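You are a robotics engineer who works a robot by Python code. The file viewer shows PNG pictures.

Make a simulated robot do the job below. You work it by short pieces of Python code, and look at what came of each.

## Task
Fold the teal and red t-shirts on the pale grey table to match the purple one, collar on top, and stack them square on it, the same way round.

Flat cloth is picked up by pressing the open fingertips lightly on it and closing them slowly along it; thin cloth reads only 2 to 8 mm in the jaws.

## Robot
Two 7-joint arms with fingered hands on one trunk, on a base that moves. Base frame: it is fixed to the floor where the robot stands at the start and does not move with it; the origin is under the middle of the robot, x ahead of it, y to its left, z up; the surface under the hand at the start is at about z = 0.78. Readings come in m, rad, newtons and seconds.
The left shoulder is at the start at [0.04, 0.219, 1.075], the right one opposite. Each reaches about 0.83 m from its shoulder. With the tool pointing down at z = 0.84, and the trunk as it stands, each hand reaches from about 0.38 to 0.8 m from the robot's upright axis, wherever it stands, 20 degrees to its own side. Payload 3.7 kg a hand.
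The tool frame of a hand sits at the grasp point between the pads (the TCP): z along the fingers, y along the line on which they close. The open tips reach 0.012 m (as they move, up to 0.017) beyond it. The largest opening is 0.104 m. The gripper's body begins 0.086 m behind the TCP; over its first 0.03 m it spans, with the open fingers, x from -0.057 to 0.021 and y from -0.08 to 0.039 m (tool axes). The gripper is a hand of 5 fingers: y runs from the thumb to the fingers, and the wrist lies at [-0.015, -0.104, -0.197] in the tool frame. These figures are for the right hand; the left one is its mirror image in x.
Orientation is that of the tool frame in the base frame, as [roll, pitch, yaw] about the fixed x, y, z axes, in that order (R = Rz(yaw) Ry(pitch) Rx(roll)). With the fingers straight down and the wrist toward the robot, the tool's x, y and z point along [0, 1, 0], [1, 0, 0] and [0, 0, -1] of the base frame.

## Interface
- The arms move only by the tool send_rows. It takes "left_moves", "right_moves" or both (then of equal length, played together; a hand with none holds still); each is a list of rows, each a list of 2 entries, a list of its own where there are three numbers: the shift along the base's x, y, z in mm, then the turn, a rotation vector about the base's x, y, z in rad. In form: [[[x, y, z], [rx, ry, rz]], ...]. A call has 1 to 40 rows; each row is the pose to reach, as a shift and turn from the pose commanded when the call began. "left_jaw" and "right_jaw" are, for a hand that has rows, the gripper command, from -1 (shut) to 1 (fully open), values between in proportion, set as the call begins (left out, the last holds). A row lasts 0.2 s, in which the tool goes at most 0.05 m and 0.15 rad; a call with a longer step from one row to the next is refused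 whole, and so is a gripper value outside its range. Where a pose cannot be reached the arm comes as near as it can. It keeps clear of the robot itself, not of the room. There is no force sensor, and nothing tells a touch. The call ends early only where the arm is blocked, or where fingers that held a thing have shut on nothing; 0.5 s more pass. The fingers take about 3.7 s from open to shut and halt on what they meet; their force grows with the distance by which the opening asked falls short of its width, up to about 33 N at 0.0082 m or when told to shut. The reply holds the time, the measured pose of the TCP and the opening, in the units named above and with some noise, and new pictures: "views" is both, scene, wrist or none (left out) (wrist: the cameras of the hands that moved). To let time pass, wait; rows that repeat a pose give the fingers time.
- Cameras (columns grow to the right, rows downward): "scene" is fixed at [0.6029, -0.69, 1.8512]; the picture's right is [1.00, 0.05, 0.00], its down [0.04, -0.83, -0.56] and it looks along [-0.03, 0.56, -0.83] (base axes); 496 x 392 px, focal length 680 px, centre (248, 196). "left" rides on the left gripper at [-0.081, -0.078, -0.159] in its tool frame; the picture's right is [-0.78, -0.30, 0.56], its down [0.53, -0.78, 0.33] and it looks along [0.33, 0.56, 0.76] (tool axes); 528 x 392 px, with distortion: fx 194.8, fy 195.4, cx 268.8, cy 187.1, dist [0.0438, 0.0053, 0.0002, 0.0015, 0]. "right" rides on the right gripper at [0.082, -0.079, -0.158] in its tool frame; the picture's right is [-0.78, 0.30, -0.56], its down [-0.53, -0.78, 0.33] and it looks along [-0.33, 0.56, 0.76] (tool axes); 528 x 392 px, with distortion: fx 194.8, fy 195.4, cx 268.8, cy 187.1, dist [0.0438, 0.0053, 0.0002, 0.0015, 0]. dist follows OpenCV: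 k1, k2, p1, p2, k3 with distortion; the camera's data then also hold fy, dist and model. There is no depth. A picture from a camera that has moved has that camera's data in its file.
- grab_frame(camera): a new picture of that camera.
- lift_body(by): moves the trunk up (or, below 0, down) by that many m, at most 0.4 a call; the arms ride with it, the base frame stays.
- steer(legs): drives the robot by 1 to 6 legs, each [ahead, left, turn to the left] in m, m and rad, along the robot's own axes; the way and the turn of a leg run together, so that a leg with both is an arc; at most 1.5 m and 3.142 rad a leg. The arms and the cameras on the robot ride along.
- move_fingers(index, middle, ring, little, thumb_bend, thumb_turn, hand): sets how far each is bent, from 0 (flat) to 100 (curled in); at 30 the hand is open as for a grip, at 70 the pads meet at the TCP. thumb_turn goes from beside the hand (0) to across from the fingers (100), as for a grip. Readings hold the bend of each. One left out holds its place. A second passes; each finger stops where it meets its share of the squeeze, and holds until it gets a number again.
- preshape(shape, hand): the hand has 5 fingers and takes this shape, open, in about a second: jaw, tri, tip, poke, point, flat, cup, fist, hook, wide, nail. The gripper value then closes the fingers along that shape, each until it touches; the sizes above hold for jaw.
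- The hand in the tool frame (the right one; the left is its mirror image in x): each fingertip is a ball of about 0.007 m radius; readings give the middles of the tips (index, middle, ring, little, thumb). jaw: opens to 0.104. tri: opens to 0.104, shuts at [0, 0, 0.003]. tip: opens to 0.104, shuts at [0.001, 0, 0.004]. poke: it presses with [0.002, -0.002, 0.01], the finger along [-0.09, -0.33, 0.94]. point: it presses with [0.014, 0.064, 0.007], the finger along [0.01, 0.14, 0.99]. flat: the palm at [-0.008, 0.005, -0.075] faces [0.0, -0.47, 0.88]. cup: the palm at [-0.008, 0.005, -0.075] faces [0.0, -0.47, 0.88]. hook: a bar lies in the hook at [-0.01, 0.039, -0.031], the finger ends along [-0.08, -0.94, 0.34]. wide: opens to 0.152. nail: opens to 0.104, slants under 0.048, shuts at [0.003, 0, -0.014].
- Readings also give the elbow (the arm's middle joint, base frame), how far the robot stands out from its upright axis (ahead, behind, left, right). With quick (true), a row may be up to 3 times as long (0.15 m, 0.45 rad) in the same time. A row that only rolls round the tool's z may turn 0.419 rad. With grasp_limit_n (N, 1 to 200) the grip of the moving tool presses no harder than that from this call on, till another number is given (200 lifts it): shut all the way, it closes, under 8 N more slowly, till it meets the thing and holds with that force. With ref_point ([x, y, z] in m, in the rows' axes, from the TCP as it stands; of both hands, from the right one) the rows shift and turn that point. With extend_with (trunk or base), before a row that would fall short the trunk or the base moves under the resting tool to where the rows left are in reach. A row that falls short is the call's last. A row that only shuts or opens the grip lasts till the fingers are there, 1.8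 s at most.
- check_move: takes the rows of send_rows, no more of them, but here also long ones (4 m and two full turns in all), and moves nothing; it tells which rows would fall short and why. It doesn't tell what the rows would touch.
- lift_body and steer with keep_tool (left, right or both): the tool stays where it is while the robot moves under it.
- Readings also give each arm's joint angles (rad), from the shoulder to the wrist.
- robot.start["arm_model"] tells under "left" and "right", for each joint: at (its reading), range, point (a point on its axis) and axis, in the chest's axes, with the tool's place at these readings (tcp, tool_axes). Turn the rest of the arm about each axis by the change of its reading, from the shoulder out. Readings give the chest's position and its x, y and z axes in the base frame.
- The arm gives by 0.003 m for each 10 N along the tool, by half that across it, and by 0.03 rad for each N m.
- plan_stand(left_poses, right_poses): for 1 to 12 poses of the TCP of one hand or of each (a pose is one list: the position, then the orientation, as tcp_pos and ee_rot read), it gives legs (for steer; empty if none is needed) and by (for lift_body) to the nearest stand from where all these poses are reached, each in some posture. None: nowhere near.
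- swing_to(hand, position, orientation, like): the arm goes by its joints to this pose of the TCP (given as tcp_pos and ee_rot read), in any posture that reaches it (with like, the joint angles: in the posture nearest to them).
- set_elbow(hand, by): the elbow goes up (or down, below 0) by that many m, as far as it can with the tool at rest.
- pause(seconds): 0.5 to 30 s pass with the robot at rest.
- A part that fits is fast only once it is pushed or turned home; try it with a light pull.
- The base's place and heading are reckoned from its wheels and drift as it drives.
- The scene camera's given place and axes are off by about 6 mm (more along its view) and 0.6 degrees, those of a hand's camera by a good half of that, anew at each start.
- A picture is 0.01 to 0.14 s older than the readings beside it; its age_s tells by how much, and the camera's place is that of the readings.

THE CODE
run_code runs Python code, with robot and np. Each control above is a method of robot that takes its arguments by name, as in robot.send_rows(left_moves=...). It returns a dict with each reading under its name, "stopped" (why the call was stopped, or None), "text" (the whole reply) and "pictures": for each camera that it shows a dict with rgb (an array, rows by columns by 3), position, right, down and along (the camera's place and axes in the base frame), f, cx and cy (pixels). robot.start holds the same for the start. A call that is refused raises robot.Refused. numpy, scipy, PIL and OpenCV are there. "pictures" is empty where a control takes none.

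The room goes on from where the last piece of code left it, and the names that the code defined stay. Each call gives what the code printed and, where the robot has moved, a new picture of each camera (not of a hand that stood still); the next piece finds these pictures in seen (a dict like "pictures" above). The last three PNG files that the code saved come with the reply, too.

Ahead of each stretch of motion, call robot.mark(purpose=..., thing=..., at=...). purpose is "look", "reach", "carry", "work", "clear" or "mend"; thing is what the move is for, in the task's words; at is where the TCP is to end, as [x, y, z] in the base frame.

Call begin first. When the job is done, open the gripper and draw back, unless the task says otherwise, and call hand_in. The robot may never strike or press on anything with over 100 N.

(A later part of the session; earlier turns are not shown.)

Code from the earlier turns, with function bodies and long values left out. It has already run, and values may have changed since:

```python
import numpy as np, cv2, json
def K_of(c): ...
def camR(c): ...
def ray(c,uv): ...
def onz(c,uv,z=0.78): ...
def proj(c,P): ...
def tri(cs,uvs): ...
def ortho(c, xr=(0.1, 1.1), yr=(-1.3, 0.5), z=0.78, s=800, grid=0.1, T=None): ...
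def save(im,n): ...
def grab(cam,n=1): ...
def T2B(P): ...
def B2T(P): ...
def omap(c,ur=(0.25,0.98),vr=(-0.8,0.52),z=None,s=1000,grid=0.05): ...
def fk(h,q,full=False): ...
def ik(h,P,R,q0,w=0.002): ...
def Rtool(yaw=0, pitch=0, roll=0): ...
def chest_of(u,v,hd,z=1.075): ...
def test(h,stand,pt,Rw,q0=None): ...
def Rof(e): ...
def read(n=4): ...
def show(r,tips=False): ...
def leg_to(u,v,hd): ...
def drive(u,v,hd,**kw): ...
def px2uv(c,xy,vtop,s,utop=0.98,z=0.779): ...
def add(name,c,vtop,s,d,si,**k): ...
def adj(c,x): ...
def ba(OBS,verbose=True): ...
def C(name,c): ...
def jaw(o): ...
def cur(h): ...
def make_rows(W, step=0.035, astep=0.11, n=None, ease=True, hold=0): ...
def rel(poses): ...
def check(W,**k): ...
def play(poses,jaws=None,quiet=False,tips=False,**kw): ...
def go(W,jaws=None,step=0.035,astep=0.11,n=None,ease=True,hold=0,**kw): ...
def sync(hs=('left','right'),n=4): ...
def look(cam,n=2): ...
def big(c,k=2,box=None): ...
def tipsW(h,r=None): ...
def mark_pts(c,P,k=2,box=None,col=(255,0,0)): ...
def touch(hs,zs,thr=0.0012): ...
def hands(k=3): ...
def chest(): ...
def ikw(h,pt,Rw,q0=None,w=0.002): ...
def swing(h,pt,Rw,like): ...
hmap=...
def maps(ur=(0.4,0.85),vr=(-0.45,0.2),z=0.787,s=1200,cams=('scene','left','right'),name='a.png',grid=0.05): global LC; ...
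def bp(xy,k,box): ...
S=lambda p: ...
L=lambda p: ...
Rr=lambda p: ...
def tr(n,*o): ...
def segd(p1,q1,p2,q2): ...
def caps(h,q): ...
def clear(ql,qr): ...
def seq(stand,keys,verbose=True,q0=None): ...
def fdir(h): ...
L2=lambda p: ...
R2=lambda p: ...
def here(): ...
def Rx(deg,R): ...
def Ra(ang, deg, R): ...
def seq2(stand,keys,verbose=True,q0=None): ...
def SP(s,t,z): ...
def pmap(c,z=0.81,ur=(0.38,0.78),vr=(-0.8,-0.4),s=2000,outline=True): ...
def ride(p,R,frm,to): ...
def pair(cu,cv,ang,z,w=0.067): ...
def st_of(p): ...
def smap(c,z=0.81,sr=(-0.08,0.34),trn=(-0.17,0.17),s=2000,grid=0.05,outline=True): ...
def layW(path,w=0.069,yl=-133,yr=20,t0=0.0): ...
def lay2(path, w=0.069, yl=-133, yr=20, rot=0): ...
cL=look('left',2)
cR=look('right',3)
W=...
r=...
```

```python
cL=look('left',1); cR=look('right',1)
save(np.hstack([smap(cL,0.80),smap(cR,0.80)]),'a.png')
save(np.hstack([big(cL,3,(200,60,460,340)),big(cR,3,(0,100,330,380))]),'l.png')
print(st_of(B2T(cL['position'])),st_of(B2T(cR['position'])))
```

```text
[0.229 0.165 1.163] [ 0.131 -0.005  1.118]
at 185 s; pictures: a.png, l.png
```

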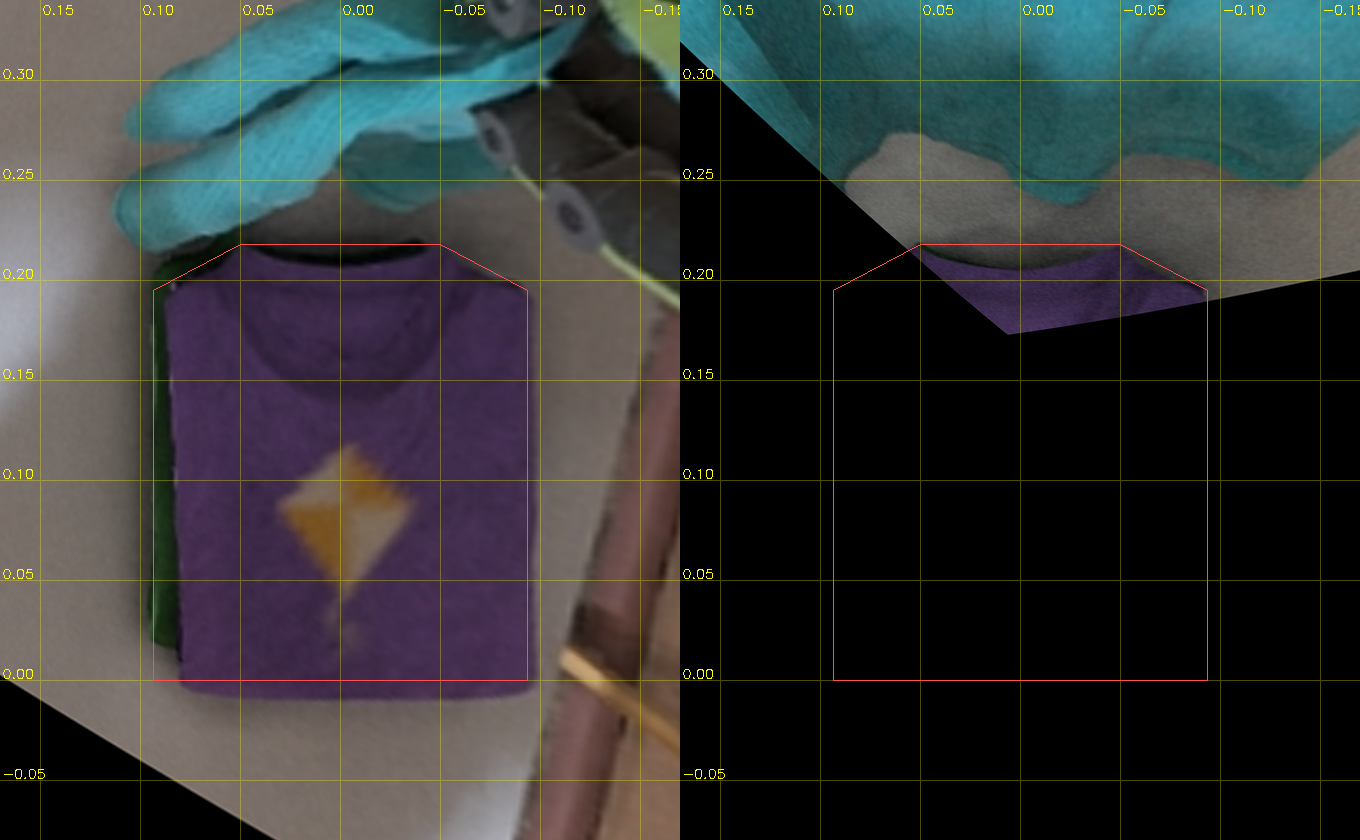

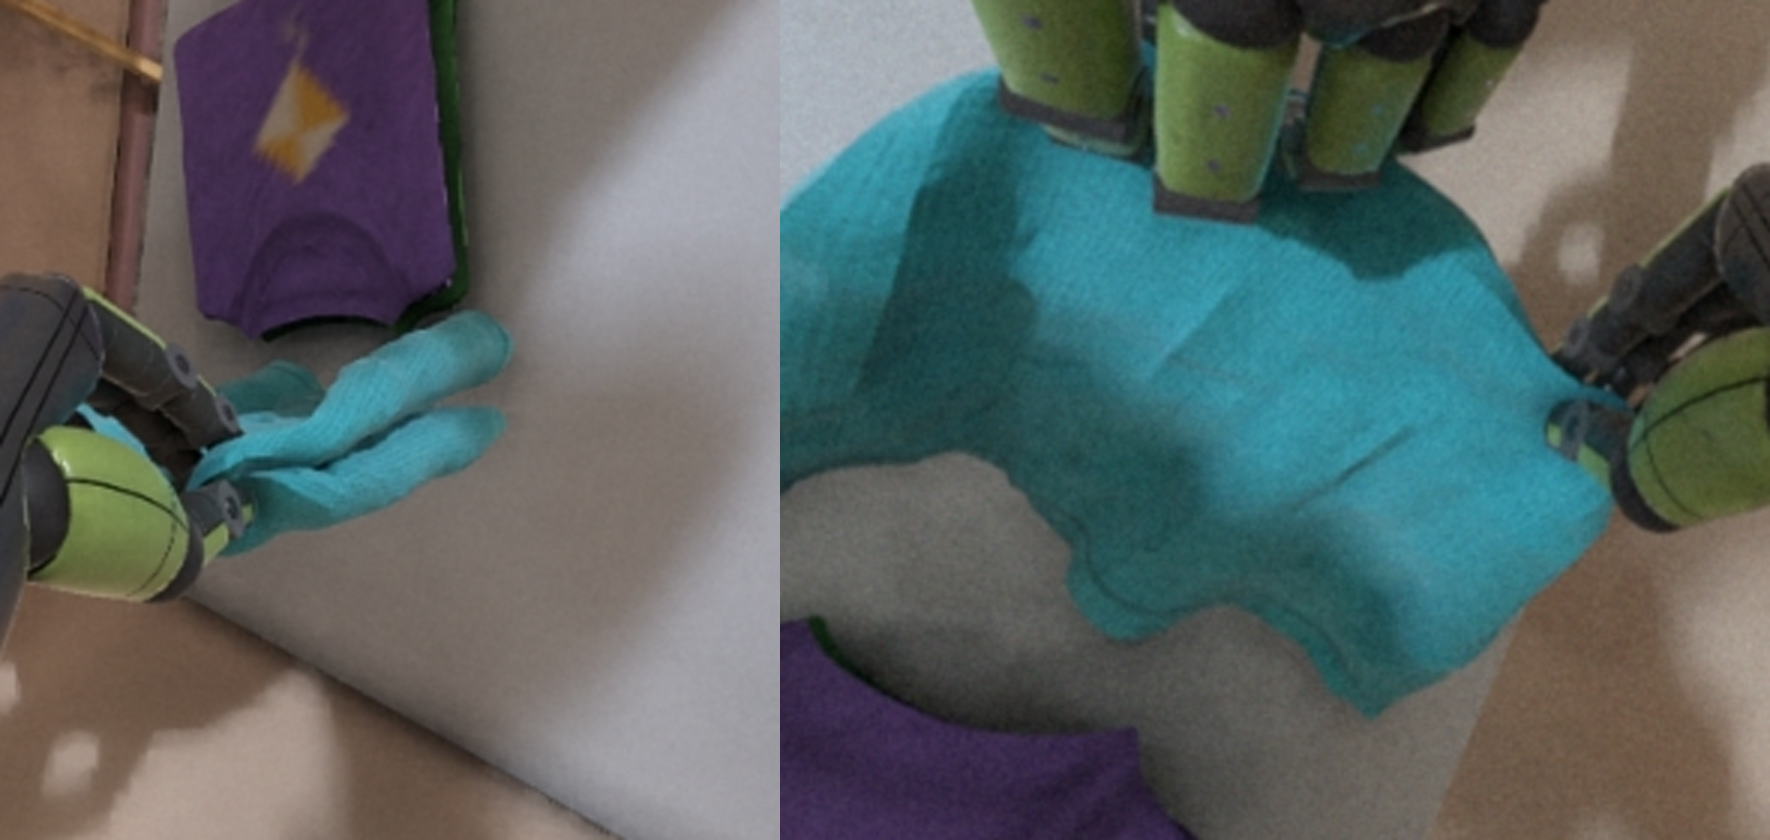

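```python
vc=-0.03
def sym(u,z,yaw,tl,w=0.085,vc=vc,ax=0):
    a=np.radians(ax); d=np.array([-np.sin(a),np.cos(a)])*w
    return [((u+d[0],vc+d[1],z),Ra(ax,tl,Rtool(ax-yaw,0))),((u-d[0],vc-d[1],z),Ra(ax,tl,Rtool(ax+yaw,0)))]
for st in [(0.11,vc,0,1.075),(0.09,vc,0,1.075),(0.11,vc,0,1.15)]:
    for yaw in (60,80):
        keys=[sym(0.45,0.95,yaw,0),sym(0.375,0.79,yaw,0),sym(0.42,0.92,yaw,0),sym(0.57,0.98,yaw,0),sym(0.70,0.92,yaw,0),sym(0.765,0.80,yaw,0)]
        o=seq2(st,keys,verbose=(st[0]==0.11 and st[3]==1.075)); print(st,yaw,o[:3])
```

```text
 l e=0 q=[ 1.2  0.8 -0.8  2.3  1.4 -1.5  0.4] el=[0.37 0.41 1.  ] r e=0 q=[ 1.8  1.  -1.6  2.3  1.6 -1.   0.4] el=[ 0.34 -0.5   1.13] clr=82 fing-fing
 l e=23 q=[ 0.8  0.9 -1.1  2.5  1.  -1.2  0.3] el=[0.3  0.43 0.94] r e=23 q=[ 1.4  1.  -1.8  2.5  0.9 -0.9  0.6] el=[ 0.34 -0.5   1.03] clr=76 fing-fing
 l e=2 q=[ 1.2  0.9 -0.9  2.5  1.4 -1.4  0.5] el=[0.35 0.42 1.  ] r e=2 q=[ 1.7  1.  -1.5  2.5  1.5 -1.   0.5] el=[ 0.34 -0.5   1.11] clr=82 fing-fing
 l e=0 q=[ 1.3  0.7 -0.9  1.9  1.5 -1.5  0.1] el=[0.4  0.37 1.03] r e=0 q=[ 1.7  0.8 -1.4  1.9  1.7 -1.1  0.1] el=[ 0.38 -0.46  1.12] clr=82 fing-fing
 l e=0 q=[ 1.3  0.4 -1.   1.3  1.4 -1.3 -0.3] el=[0.44 0.31 1.02] r e=0 q=[ 1.6  0.5 -1.4  1.3  1.8 -1.1 -0.4] el=[ 0.43 -0.39  1.08] clr=82 fing-fing
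 l e=0 q=[ 1.2  0.2 -1.   0.7  1.4 -1.1 -0.7] el=[0.45 0.25 0.99] r e=0 q=[ 1.4  0.3 -1.4  0.7  1.8 -1.  -0.8] el=[ 0.45 -0.32  1.02] clr=82 fing-fing
(0.11, -0.03, 0, 1.075) 60 (np.float64(0.0228), np.float64(0.076), np.float64(0.936))
 l e=0 q=[ 1.3  0.9 -1.   2.2  1.7 -1.3 -0.1] el=[0.37 0.42 1.03] r e=0 q=[ 1.7  0.9 -1.5  2.2  1.9 -1.  -0.1] el=[ 0.35 -0.49  1.11] clr=66 fing-fing
 l e=0 q=[ 0.9  1.  -1.2  2.5  1.2 -1.  -0. ] el=[0.3  0.44 0.96] r e=0 q=[ 1.3  1.  -1.7  2.5  1.2 -0.8  0.1] el=[ 0.32 -0.51  1.02] clr=67 fing-fing
 l e=0 q=[ 1.2  0.9 -1.   2.3  1.6 -1.3  0. ] el=[0.35 0.43 1.02] r e=0 q=[ 1.6  1.  -1.4  2.3  1.7 -1.  -0. ] el=[ 0.34 -0.5   1.08] clr=67 fing-fing
 l e=0 q=[ 1.4  0.6 -1.   1.7  1.7 -1.4 -0.4] el=[0.41 0.37 1.04] r e=0 q=[ 1.6  0.7 -1.3  1.7  1.9 -1.2 -0.4] el=[ 0.4  -0.45  1.1 ] clr=67 fing-fing
 l e=0 q=[ 1.4  0.4 -1.1  1.   1.7 -1.4 -0.8] el=[0.45 0.29 1.04] r e=0 q=[ 1.5  0.4 -1.3  1.   1.9 -1.3 -0.8] el=[ 0.44 -0.36  1.07] clr=67 fing-fing
 l e=5 q=[ 1.4  0.  -1.1  0.1  1.7 -1.3 -1.4] el=[0.46 0.18 1.03] r e=5 q=[ 1.4  0.  -1.3  0.1  1.9 -1.3 -1.4] el=[ 0.46 -0.24  1.03] clr=67 fing-fing
(0.11, -0.03, 0, 1.075) 80 (np.float64(0.0054), np.float64(0.066), np.float64(0.959))
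(0.09, -0.03, 0, 1.075) 60 (np.float64(0.0096), np.float64(0.08), np.float64(0.931))
(0.09, -0.03, 0, 1.075) 80 (np.float64(0.0187), np.float64(0.066), np.float64(0.959))
(0.11, -0.03, 0, 1.15) 60 (np.float64(0.0027), np.float64(0.081), np.float64(0.947))
(0.11, -0.03, 0, 1.15) 80 (np.float64(0.0149), np.float64(0.066), np.float64(0.995))
at 185 s; pictures: none, as the robot has not moved
```

```python
def dn(u,z,tl,yl=-135,yr=8,w=0.069): return [((u,vc+w,z),Ra(0,tl,Rtool(yl,0))),((u,vc-w,z),Ra(0,tl,Rtool(yr,0)))]
keys=[dn(0.50,1.04,10),dn(0.36,1.03,0),dn(0.355,0.99,-5),dn(0.40,0.955,-10),dn(0.46,0.905,-15),dn(0.51,0.85,-20),dn(0.54,0.815,-20)]
for st in [(0.0,vc,0,1.075),(-0.05,vc,0,1.075),(0.03,vc,0,1.075)]:
    print(st,seq2(st,keys,verbose=st[0]==0.0)[:3])
```

```text
l e=0 q=[ 1.6  0.3 -1.   1.1  1.9 -2.  -1.4] el=[0.35 0.26 1.1 ] r e=0 q=[ 2.   0.6 -1.6  1.9  1.2 -1.4  1.3] el=[ 0.29 -0.41  1.19] clr=49 fing-palm
 l e=0 q=[ 1.5  0.5 -1.   1.7  2.2 -1.8 -0.9] el=[0.33 0.32 1.07] r e=0 q=[ 2.1  0.6 -1.5  2.3  1.5 -1.5  1.5] el=[ 0.27 -0.42  1.21] clr=49 fing-palm
 l e=0 q=[ 1.4  0.5 -1.   1.7  2.2 -1.8 -1. ] el=[0.32 0.32 1.04] r e=0 q=[ 2.   0.6 -1.6  2.3  1.5 -1.5  1.5] el=[ 0.28 -0.42  1.19] clr=49 fing-palm
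 l e=0 q=[ 1.4  0.4 -1.1  1.4  2.1 -1.9 -1.1] el=[0.33 0.3  1.03] r e=0 q=[ 1.9  0.6 -1.6  2.1  1.4 -1.4  1.4] el=[ 0.29 -0.42  1.17] clr=49 fing-palm
 l e=0 q=[ 1.4  0.3 -1.2  0.9  2.1 -2.  -1.4] el=[0.35 0.25 1.03] r e=0 q=[ 1.8  0.6 -1.7  1.9  1.4 -1.3  1.2] el=[ 0.31 -0.4   1.13] clr=49 fing-palm
 l e=14 q=[ 1.5 -0.  -2.1  0.3  2.8 -2.  -1.9] el=[0.35 0.17 1.05] r e=0 q=[ 1.7  0.5 -1.7  1.6  1.4 -1.3  1. ] el=[ 0.33 -0.38  1.1 ] clr=51 fing-palm
 l e=37 q=[ 1.5 -0.1 -2.2  0.1  2.8 -1.9 -2. ] el=[0.35 0.15 1.03] r e=0 q=[ 1.6  0.4 -1.7  1.4  1.4 -1.2  0.9] el=[ 0.34 -0.36  1.08] clr=58 fing-palm
(0.0, -0.03, 0, 1.075) (np.float64(0.0365), np.float64(0.049), np.float64(1.027))
(-0.05, -0.03, 0, 1.075) (np.float64(0.0705), np.float64(0.047), np.float64(1.039))
(0.03, -0.03, 0, 1.075) (np.float64(0.016), np.float64(0.049), np.float64(1.012))
at 185 s; pictures: none, as the robot has not moved
```

```python
keys=[dn(0.52,1.04,12,-138),dn(0.37,1.03,0,-130),dn(0.355,0.99,-3,-128),dn(0.40,0.955,-6,-126),dn(0.46,0.905,-9,-124),dn(0.51,0.85,-12,-122),dn(0.54,0.815,-12,-120)]
for st in [(0.06,vc,0,1.075),(0.04,vc,0,1.075),(0.04,vc,-8,1.075)]:
    print(st,seq2(st,keys,verbose=st[0]==0.04)[:3])
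```

```text
(0.06, -0.03, 0, 1.075) (np.float64(0.0042), np.float64(0.047), np.float64(0.987))
 l e=0 q=[ 1.6  0.3 -1.   1.2  1.9 -1.9 -1.4] el=[0.38 0.27 1.1 ] r e=0 q=[ 2.   0.6 -1.6  2.   1.2 -1.4  1.3] el=[ 0.32 -0.42  1.19] clr=49 fing-palm
 l e=0 q=[ 1.5  0.5 -1.   1.8  2.2 -1.7 -0.8] el=[0.36 0.34 1.07] r e=0 q=[ 2.1  0.6 -1.5  2.4  1.6 -1.6  1.6] el=[ 0.3  -0.42  1.22] clr=49 fing-palm
 l e=0 q=[ 1.4  0.6 -1.   1.9  2.2 -1.6 -0.8] el=[0.35 0.35 1.04] r e=0 q=[ 2.1  0.6 -1.5  2.4  1.5 -1.6  1.7] el=[ 0.31 -0.42  1.2 ] clr=49 fing-palm
 l e=0 q=[ 1.4  0.6 -1.1  1.7  2.1 -1.7 -0.9] el=[0.35 0.34 1.03] r e=0 q=[ 1.9  0.6 -1.6  2.3  1.4 -1.5  1.6] el=[ 0.33 -0.42  1.17] clr=49 fing-palm
 l e=0 q=[ 1.3  0.5 -1.1  1.4  2.  -1.7 -1.1] el=[0.36 0.32 1.01] r e=0 q=[ 1.8  0.6 -1.7  2.1  1.3 -1.4  1.4] el=[ 0.34 -0.42  1.14] clr=49 fing-palm
 l e=0 q=[ 1.3  0.3 -1.2  1.1  2.  -1.7 -1.3] el=[0.37 0.28 1.  ] r e=0 q=[ 1.7  0.6 -1.8  1.9  1.2 -1.2  1.3] el=[ 0.35 -0.4   1.11] clr=49 fing-palm
 l e=0 q=[ 1.3  0.2 -1.2  0.8  1.9 -1.7 -1.4] el=[0.38 0.25 1.  ] r e=0 q=[ 1.6  0.5 -1.8  1.7  1.2 -1.2  1.2] el=[ 0.36 -0.39  1.09] clr=50 fing-palm
(0.04, -0.03, 0, 1.075) (np.float64(0.0001), np.float64(0.049), np.float64(0.996))
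 l e=0 q=[ 1.6  0.5 -1.   1.4  2.  -1.9 -1.3] el=[0.41 0.29 1.09] r e=0 q=[ 2.   0.5 -1.6  1.9  1.2 -1.3  1.3] el=[ 0.3  -0.41  1.19] clr=49 fing-palm
 l e=0 q=[ 1.5  0.7 -1.   1.9  2.2 -1.7 -0.7] el=[0.38 0.35 1.07] r e=0 q=[ 2.1  0.5 -1.5  2.3  1.5 -1.5  1.5] el=[ 0.27 -0.42  1.22] clr=49 fing-palm
 l e=0 q=[ 1.4  0.8 -1.   2.   2.2 -1.6 -0.7] el=[0.37 0.36 1.05] r e=0 q=[ 2.   0.5 -1.5  2.3  1.5 -1.5  1.6] el=[ 0.28 -0.42  1.21] clr=49 fing-palm
 l e=0 q=[ 1.3  0.8 -1.   1.9  2.1 -1.6 -0.8] el=[0.37 0.36 1.03] r e=0 q=[ 1.9  0.5 -1.6  2.2  1.4 -1.4  1.5] el=[ 0.3  -0.42  1.18] clr=49 fing-palm
 l e=0 q=[ 1.3  0.7 -1.1  1.6  2.1 -1.6 -1. ] el=[0.38 0.33 1.01] r e=0 q=[ 1.8  0.5 -1.7  2.   1.3 -1.3  1.3] el=[ 0.31 -0.41  1.14] clr=49 fing-palm
 l e=0 q=[ 1.2  0.6 -1.1  1.3  2.  -1.7 -1.2] el=[0.39 0.3  0.99] r e=0 q=[ 1.7  0.4 -1.8  1.7  1.3 -1.2  1.2] el=[ 0.33 -0.39  1.11] clr=49 fing-palm
 l e=0 q=[ 1.2  0.5 -1.2  1.1  2.  -1.7 -1.3] el=[0.4  0.28 0.99] r e=0 q=[ 1.6  0.3 -1.8  1.6  1.2 -1.1  1.1] el=[ 0.34 -0.38  1.09] clr=50 fing-palm
(0.04, -0.03, -8, 1.075) (np.float64(0.0001), np.float64(0.049), np.float64(0.987))
at 185 s; pictures: none, as the robot has not moved
```

```python
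robot.mark(purpose='mend',thing='teal t-shirt',at=T2B((0.54,vc+0.069,0.815)).tolist())
r=go(lay2([(0.265,1.04,22,-0.010,0,0)]),step=0.018)
if not r['stopped']: r=drive(0.04,vc,0)
W={'left':[k[0] for k in keys[:3]],'right':[k[1] for k in keys[:3]]}
r=check(W,step=0.028,astep=0.08)
if 'every row' in r['text']: r=go(W,step=0.028,astep=0.08)
```

```text
t 186.3 stopped None
  left T [ 0.7101 -0.4876  1.0398] err mm [-0.2 -0.  -0.2] rot err [-0.001 -0.003  0.001] open 0.0017 q [ 1.74  0.11 -1.1   0.67  1.59 -1.78 -1.45]
  right T [ 0.7465 -0.6188  1.0394] err mm [ 0.   2.  -0.6] rot err [-0.005 -0.005  0.001] open 0.0 q [ 1.74  0.47 -1.5   1.25  1.44 -0.74  0.21]
  base T [ 0.112 -0.382] -17.1 chest z 1.0784
t 189.2 stopped None
  left T [0.6468 0.0526 1.0403] err mm [0. 0. 0.] rot err [0. 0. 0.] open 0.0017 q [ 1.74  0.11 -1.1   0.67  1.59 -1.78 -1.45]
  right T [ 0.7206 -0.062   1.0403] err mm [0. 0. 0.] rot err [0. 0. 0.] open 0.0 q [ 1.74  0.47 -1.5   1.25  1.45 -0.74  0.21]
  base T [ 0.041 -0.024] 0.2 chest z 1.0782
18 rows: every row is in reach
left fingertips at the last pose, as now bent (base frame): [[0.34, -0.053, 0.986], [0.351, -0.066, 0.986], [0.369, -0.076, 0.99], [0.375, -0.091, 1.001], [0.357, -0.05, 0.988]]
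right fingertips at the last pose, as now bent (base frame): [[0.321, -0.182, 0.986], [0.318, -0.199, 0.983], [0.314, -0.215, 0.989], [0.315, -0.23, 1.001], [0.304, -0.185, 0.988]]
t 193.5 stopped None
  left T [0.3535 0.0378 0.9904] err mm [-1.5 -1.2  0.4] rot err [-0.004 -0.003 -0.011] open 0.0013 q [ 1.49  0.61 -1.12  1.93  2.2  -1.55 -0.81]
  right T [ 0.3555 -0.0992  0.9901] err mm [ 0.5 -0.2  0.1] rot err [-0.002 -0.009 -0.001] open 0.0 q [ 2.04  0.65 -1.49  2.48  1.49 -1.58  1.72]
  base T [ 0.041 -0.023] 0.2 chest z 1.0819
at 194 s; pictures: scene, right, left
```

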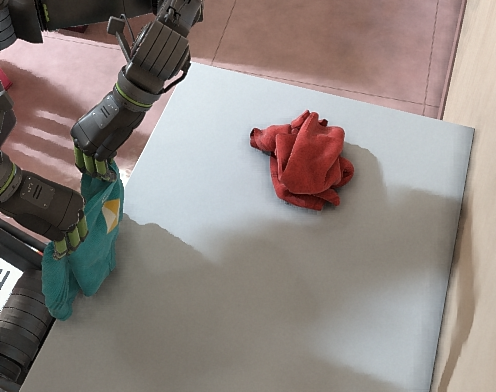

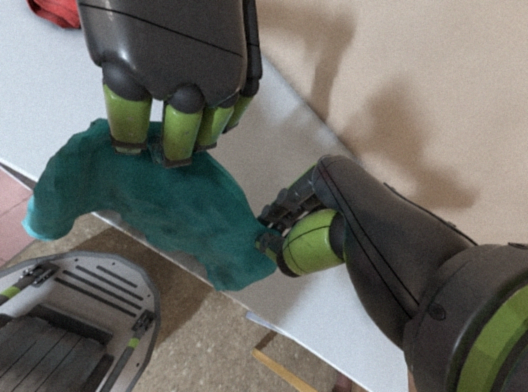

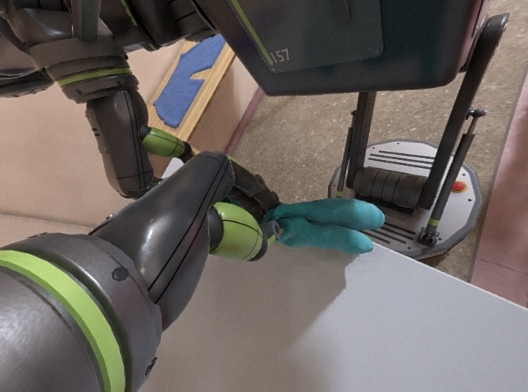

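```python
maps((0.22,0.62),(-0.25,0.2),z=0.785,s=1500)
save(big(LC['scene'],3,(0,130,300,392)),'s.png')
```

```text
at 196 s; pictures: a.png, s.png
```

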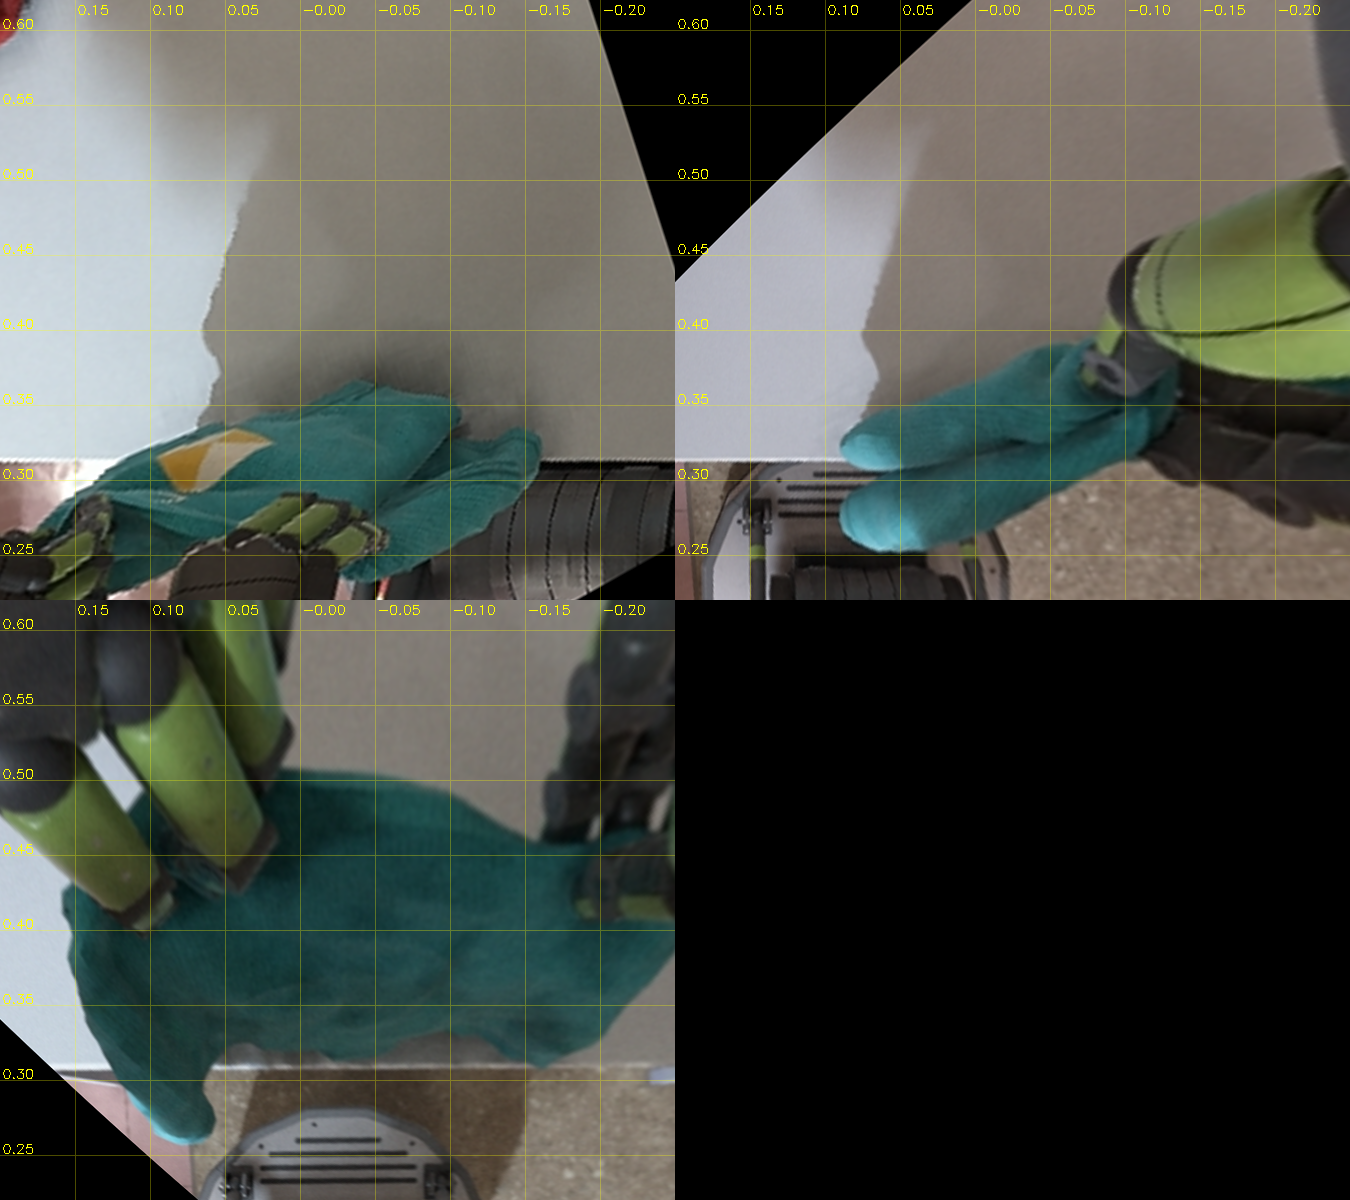

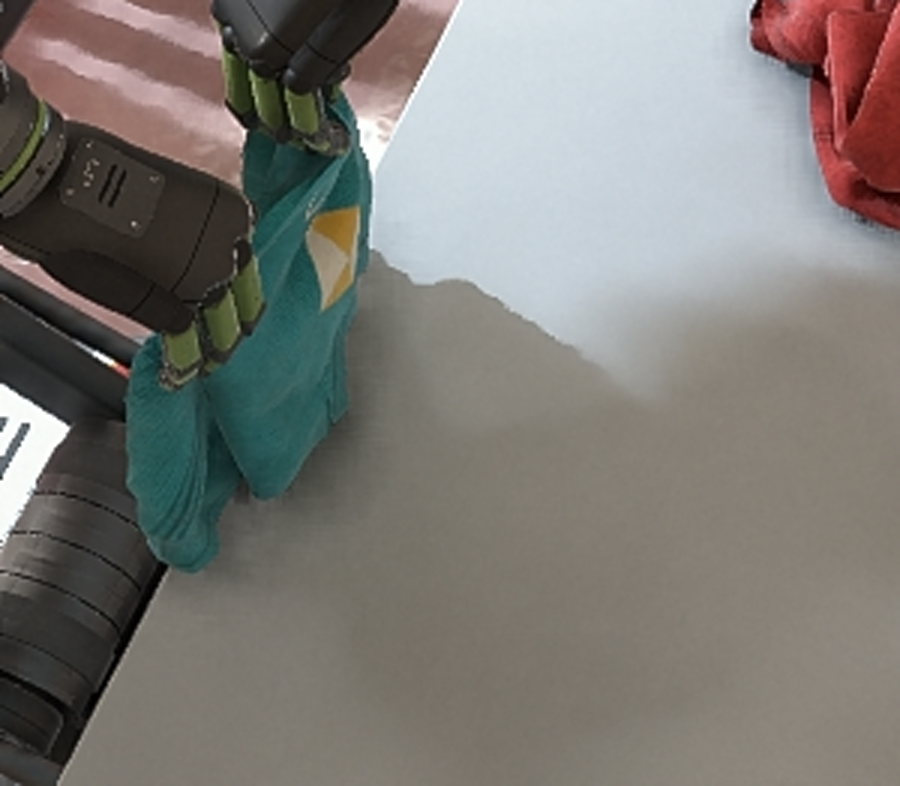

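```python
keys=[dn(0.41,0.968,-6,-126),dn(0.47,0.92,-9,-124),dn(0.52,0.86,-12,-122),dn(0.55,0.815,-12,-120)]
W={'left':[k[0] for k in keys],'right':[k[1] for k in keys]}
r=check(W,step=0.022,astep=0.08)
if 'every row' in r['text']: r=go(W,step=0.022,astep=0.08)
```

```text
16 rows: every row is in reach
left fingertips at the last pose, as now bent (base frame): [[0.528, -0.105, 0.812], [0.542, -0.118, 0.81], [0.558, -0.125, 0.81], [0.57, -0.138, 0.82], [0.545, -0.101, 0.813]]
right fingertips at the last pose, as now bent (base frame): [[0.509, -0.231, 0.81], [0.505, -0.25, 0.809], [0.502, -0.265, 0.814], [0.505, -0.281, 0.825], [0.492, -0.236, 0.816]]
t 199.6 stopped None
  left T [0.5488 0.037  0.8161] err mm [-1.2 -2.   1.1] rot err [-0.002 -0.    -0.006] open 0.001 q [ 1.33  0.22 -1.29  0.77  2.   -1.7  -1.48]
  right T [ 0.5499 -0.0981  0.8161] err mm [-0.1  0.9  1.1] rot err [ 0.003 -0.005 -0.004] open 0.0 q [ 1.61  0.55 -1.78  1.75  1.16 -1.16  1.2 ]
  base T [ 0.041 -0.023] 0.2 chest z 1.0788
at 200 s; pictures: scene, right, left
```

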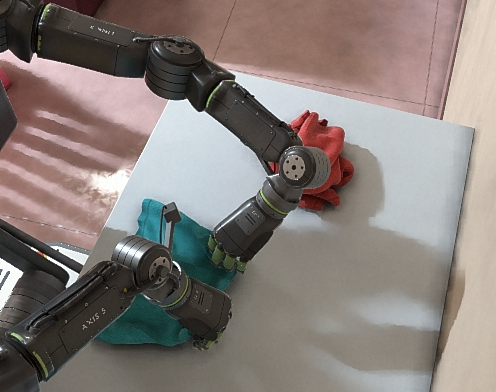

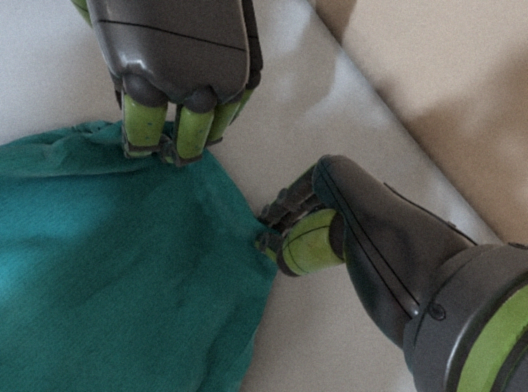

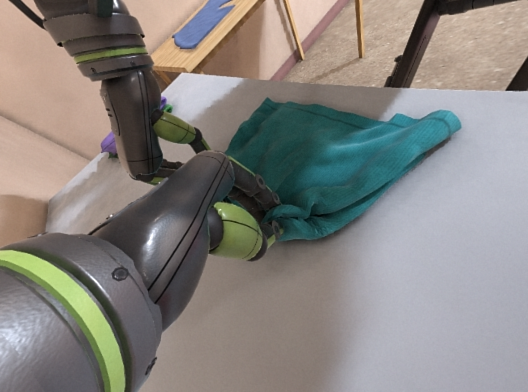

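```python
maps((0.26,0.66),(-0.25,0.2),z=0.795,s=1500)
save(big(LC['scene'],3,(0,130,300,392)),'s.png')
```

```text
at 200 s; pictures: a.png, s.png
```

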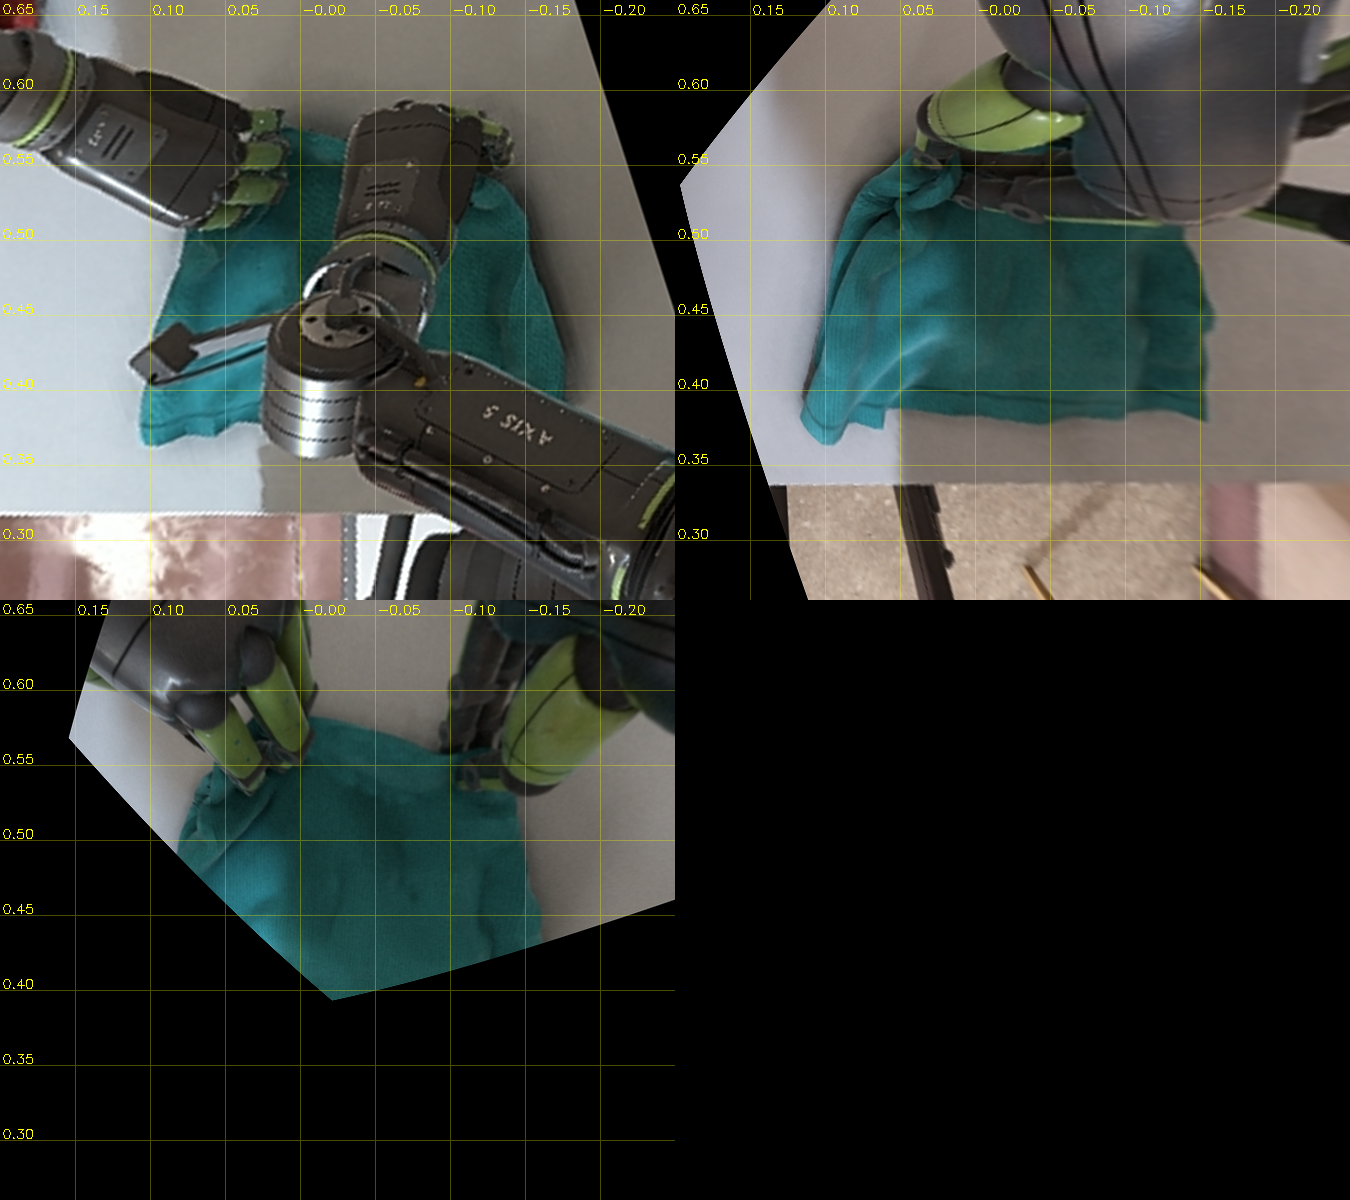

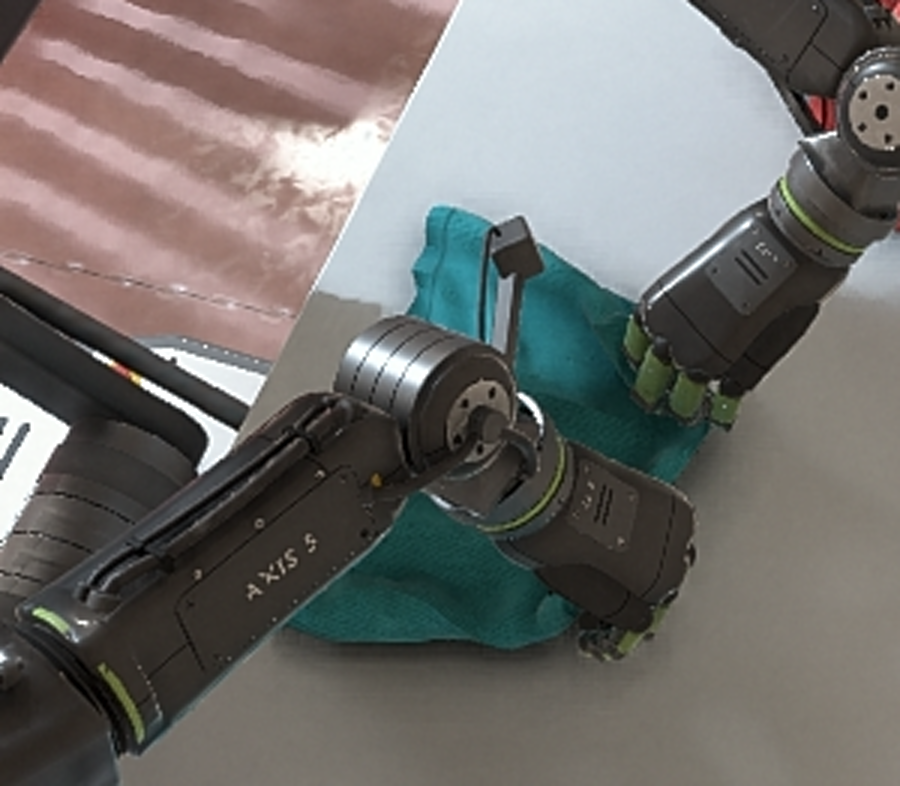

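```python
r=go({'left':[((0.553,0.039,0.812),None)],'right':[((0.553,-0.099,0.812),None)]},jaws={'left':0.036,'right':0.036},n=2,hold=3,quiet=True)
W={'left':[((0.558,0.045,0.85),Rtool(-118,0)),((0.50,0.075,0.885),Rtool(-98,0)),((0.405,0.095,0.87),Rtool(-75,0))],
   'right':[((0.558,-0.105,0.85),Rtool(10,0)),((0.50,-0.135,0.885),Rtool(42,0)),((0.405,-0.15,0.87),Rtool(75,0))]}
print(seq2(here(),list(zip(W['left'],W['right'])))[:3])
r=check(W,step=0.03,astep=0.12)
if 'every row' in r['text']: r=go(W,step=0.03,astep=0.12)
```

```text
l e=0 q=[ 1.4  0.4 -1.3  1.1  1.9 -1.6 -1.4] el=[0.38 0.29 1.02] r e=0 q=[ 1.6  0.6 -1.8  1.9  1.  -1.1  1.3] el=[ 0.35 -0.41  1.1 ] clr=62 fing-palm
 l e=0 q=[ 1.3  0.7 -1.2  1.6  1.9 -1.3 -0.8] el=[0.33 0.38 1.03] r e=0 q=[ 1.7  0.9 -1.7  2.   1.3 -0.9  0.5] el=[ 0.29 -0.47  1.1 ] clr=117 fing-fing
 l e=0 q=[ 1.2  1.  -1.2  2.2  1.6 -1.1 -0.2] el=[0.25 0.45 1.02] r e=0 q=[ 1.6  1.1 -1.6  2.2  1.7 -0.9 -0.2] el=[ 0.25 -0.51  1.08] clr=145 fing-fing
(np.float64(0.0), np.float64(0.062), np.float64(1.021))
15 rows: every row is in reach
left fingertips at the last pose, as now bent (base frame): [[0.41, -0.037, 0.866], [0.427, -0.037, 0.866], [0.444, -0.038, 0.87], [0.458, -0.039, 0.882], [0.416, 0.014, 0.867]]
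right fingertips at the last pose, as now bent (base frame): [[0.36, -0.225, 0.866], [0.375, -0.233, 0.866], [0.389, -0.241, 0.869], [0.403, -0.246, 0.882], [0.34, -0.272, 0.867]]
t 205.2 stopped None
  left T [0.4046 0.0958 0.8702] err mm [-0.4  0.8  0.2] rot err [-0.002 -0.     0.   ] open 0.0366 q [ 1.29  1.03 -1.28  2.22  1.58 -1.05 -0.17]
  right T [ 0.4049 -0.15    0.8703] err mm [-0.1 -0.   0.3] rot err [ 0.003 -0.001 -0.004] open 0.038 q [ 1.67  1.09 -1.72  2.22  1.7  -0.85 -0.23]
  base T [ 0.041 -0.023] 0.2 chest z 1.0784
at 205 s; pictures: scene, right, left
```

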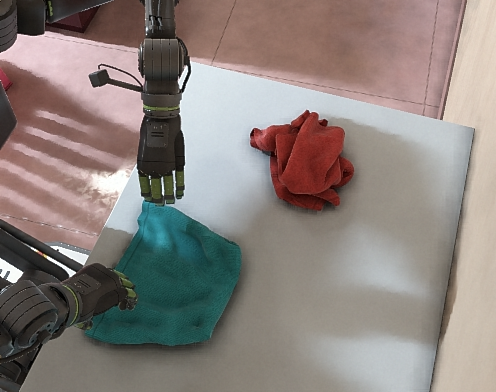

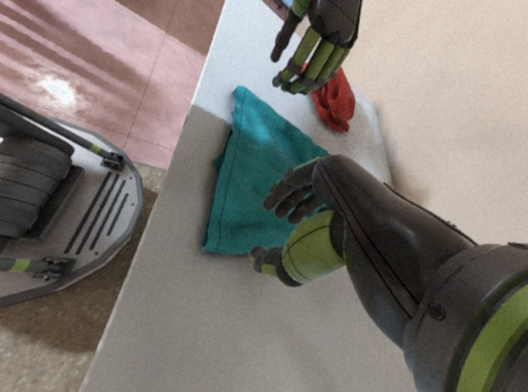

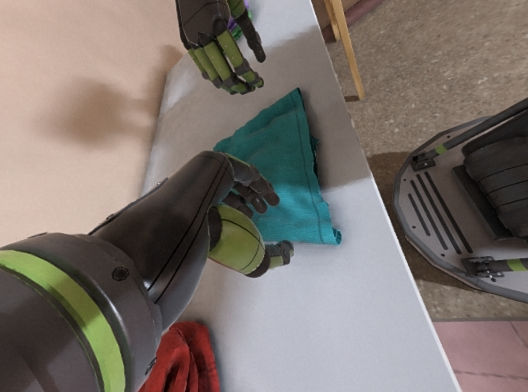

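```python
maps((0.26,0.66),(-0.25,0.2),z=0.79,s=1500)
hmap(0.787)
hands()
```

```text
at 205 s; pictures: a.png, hmap.png, hands.png
```

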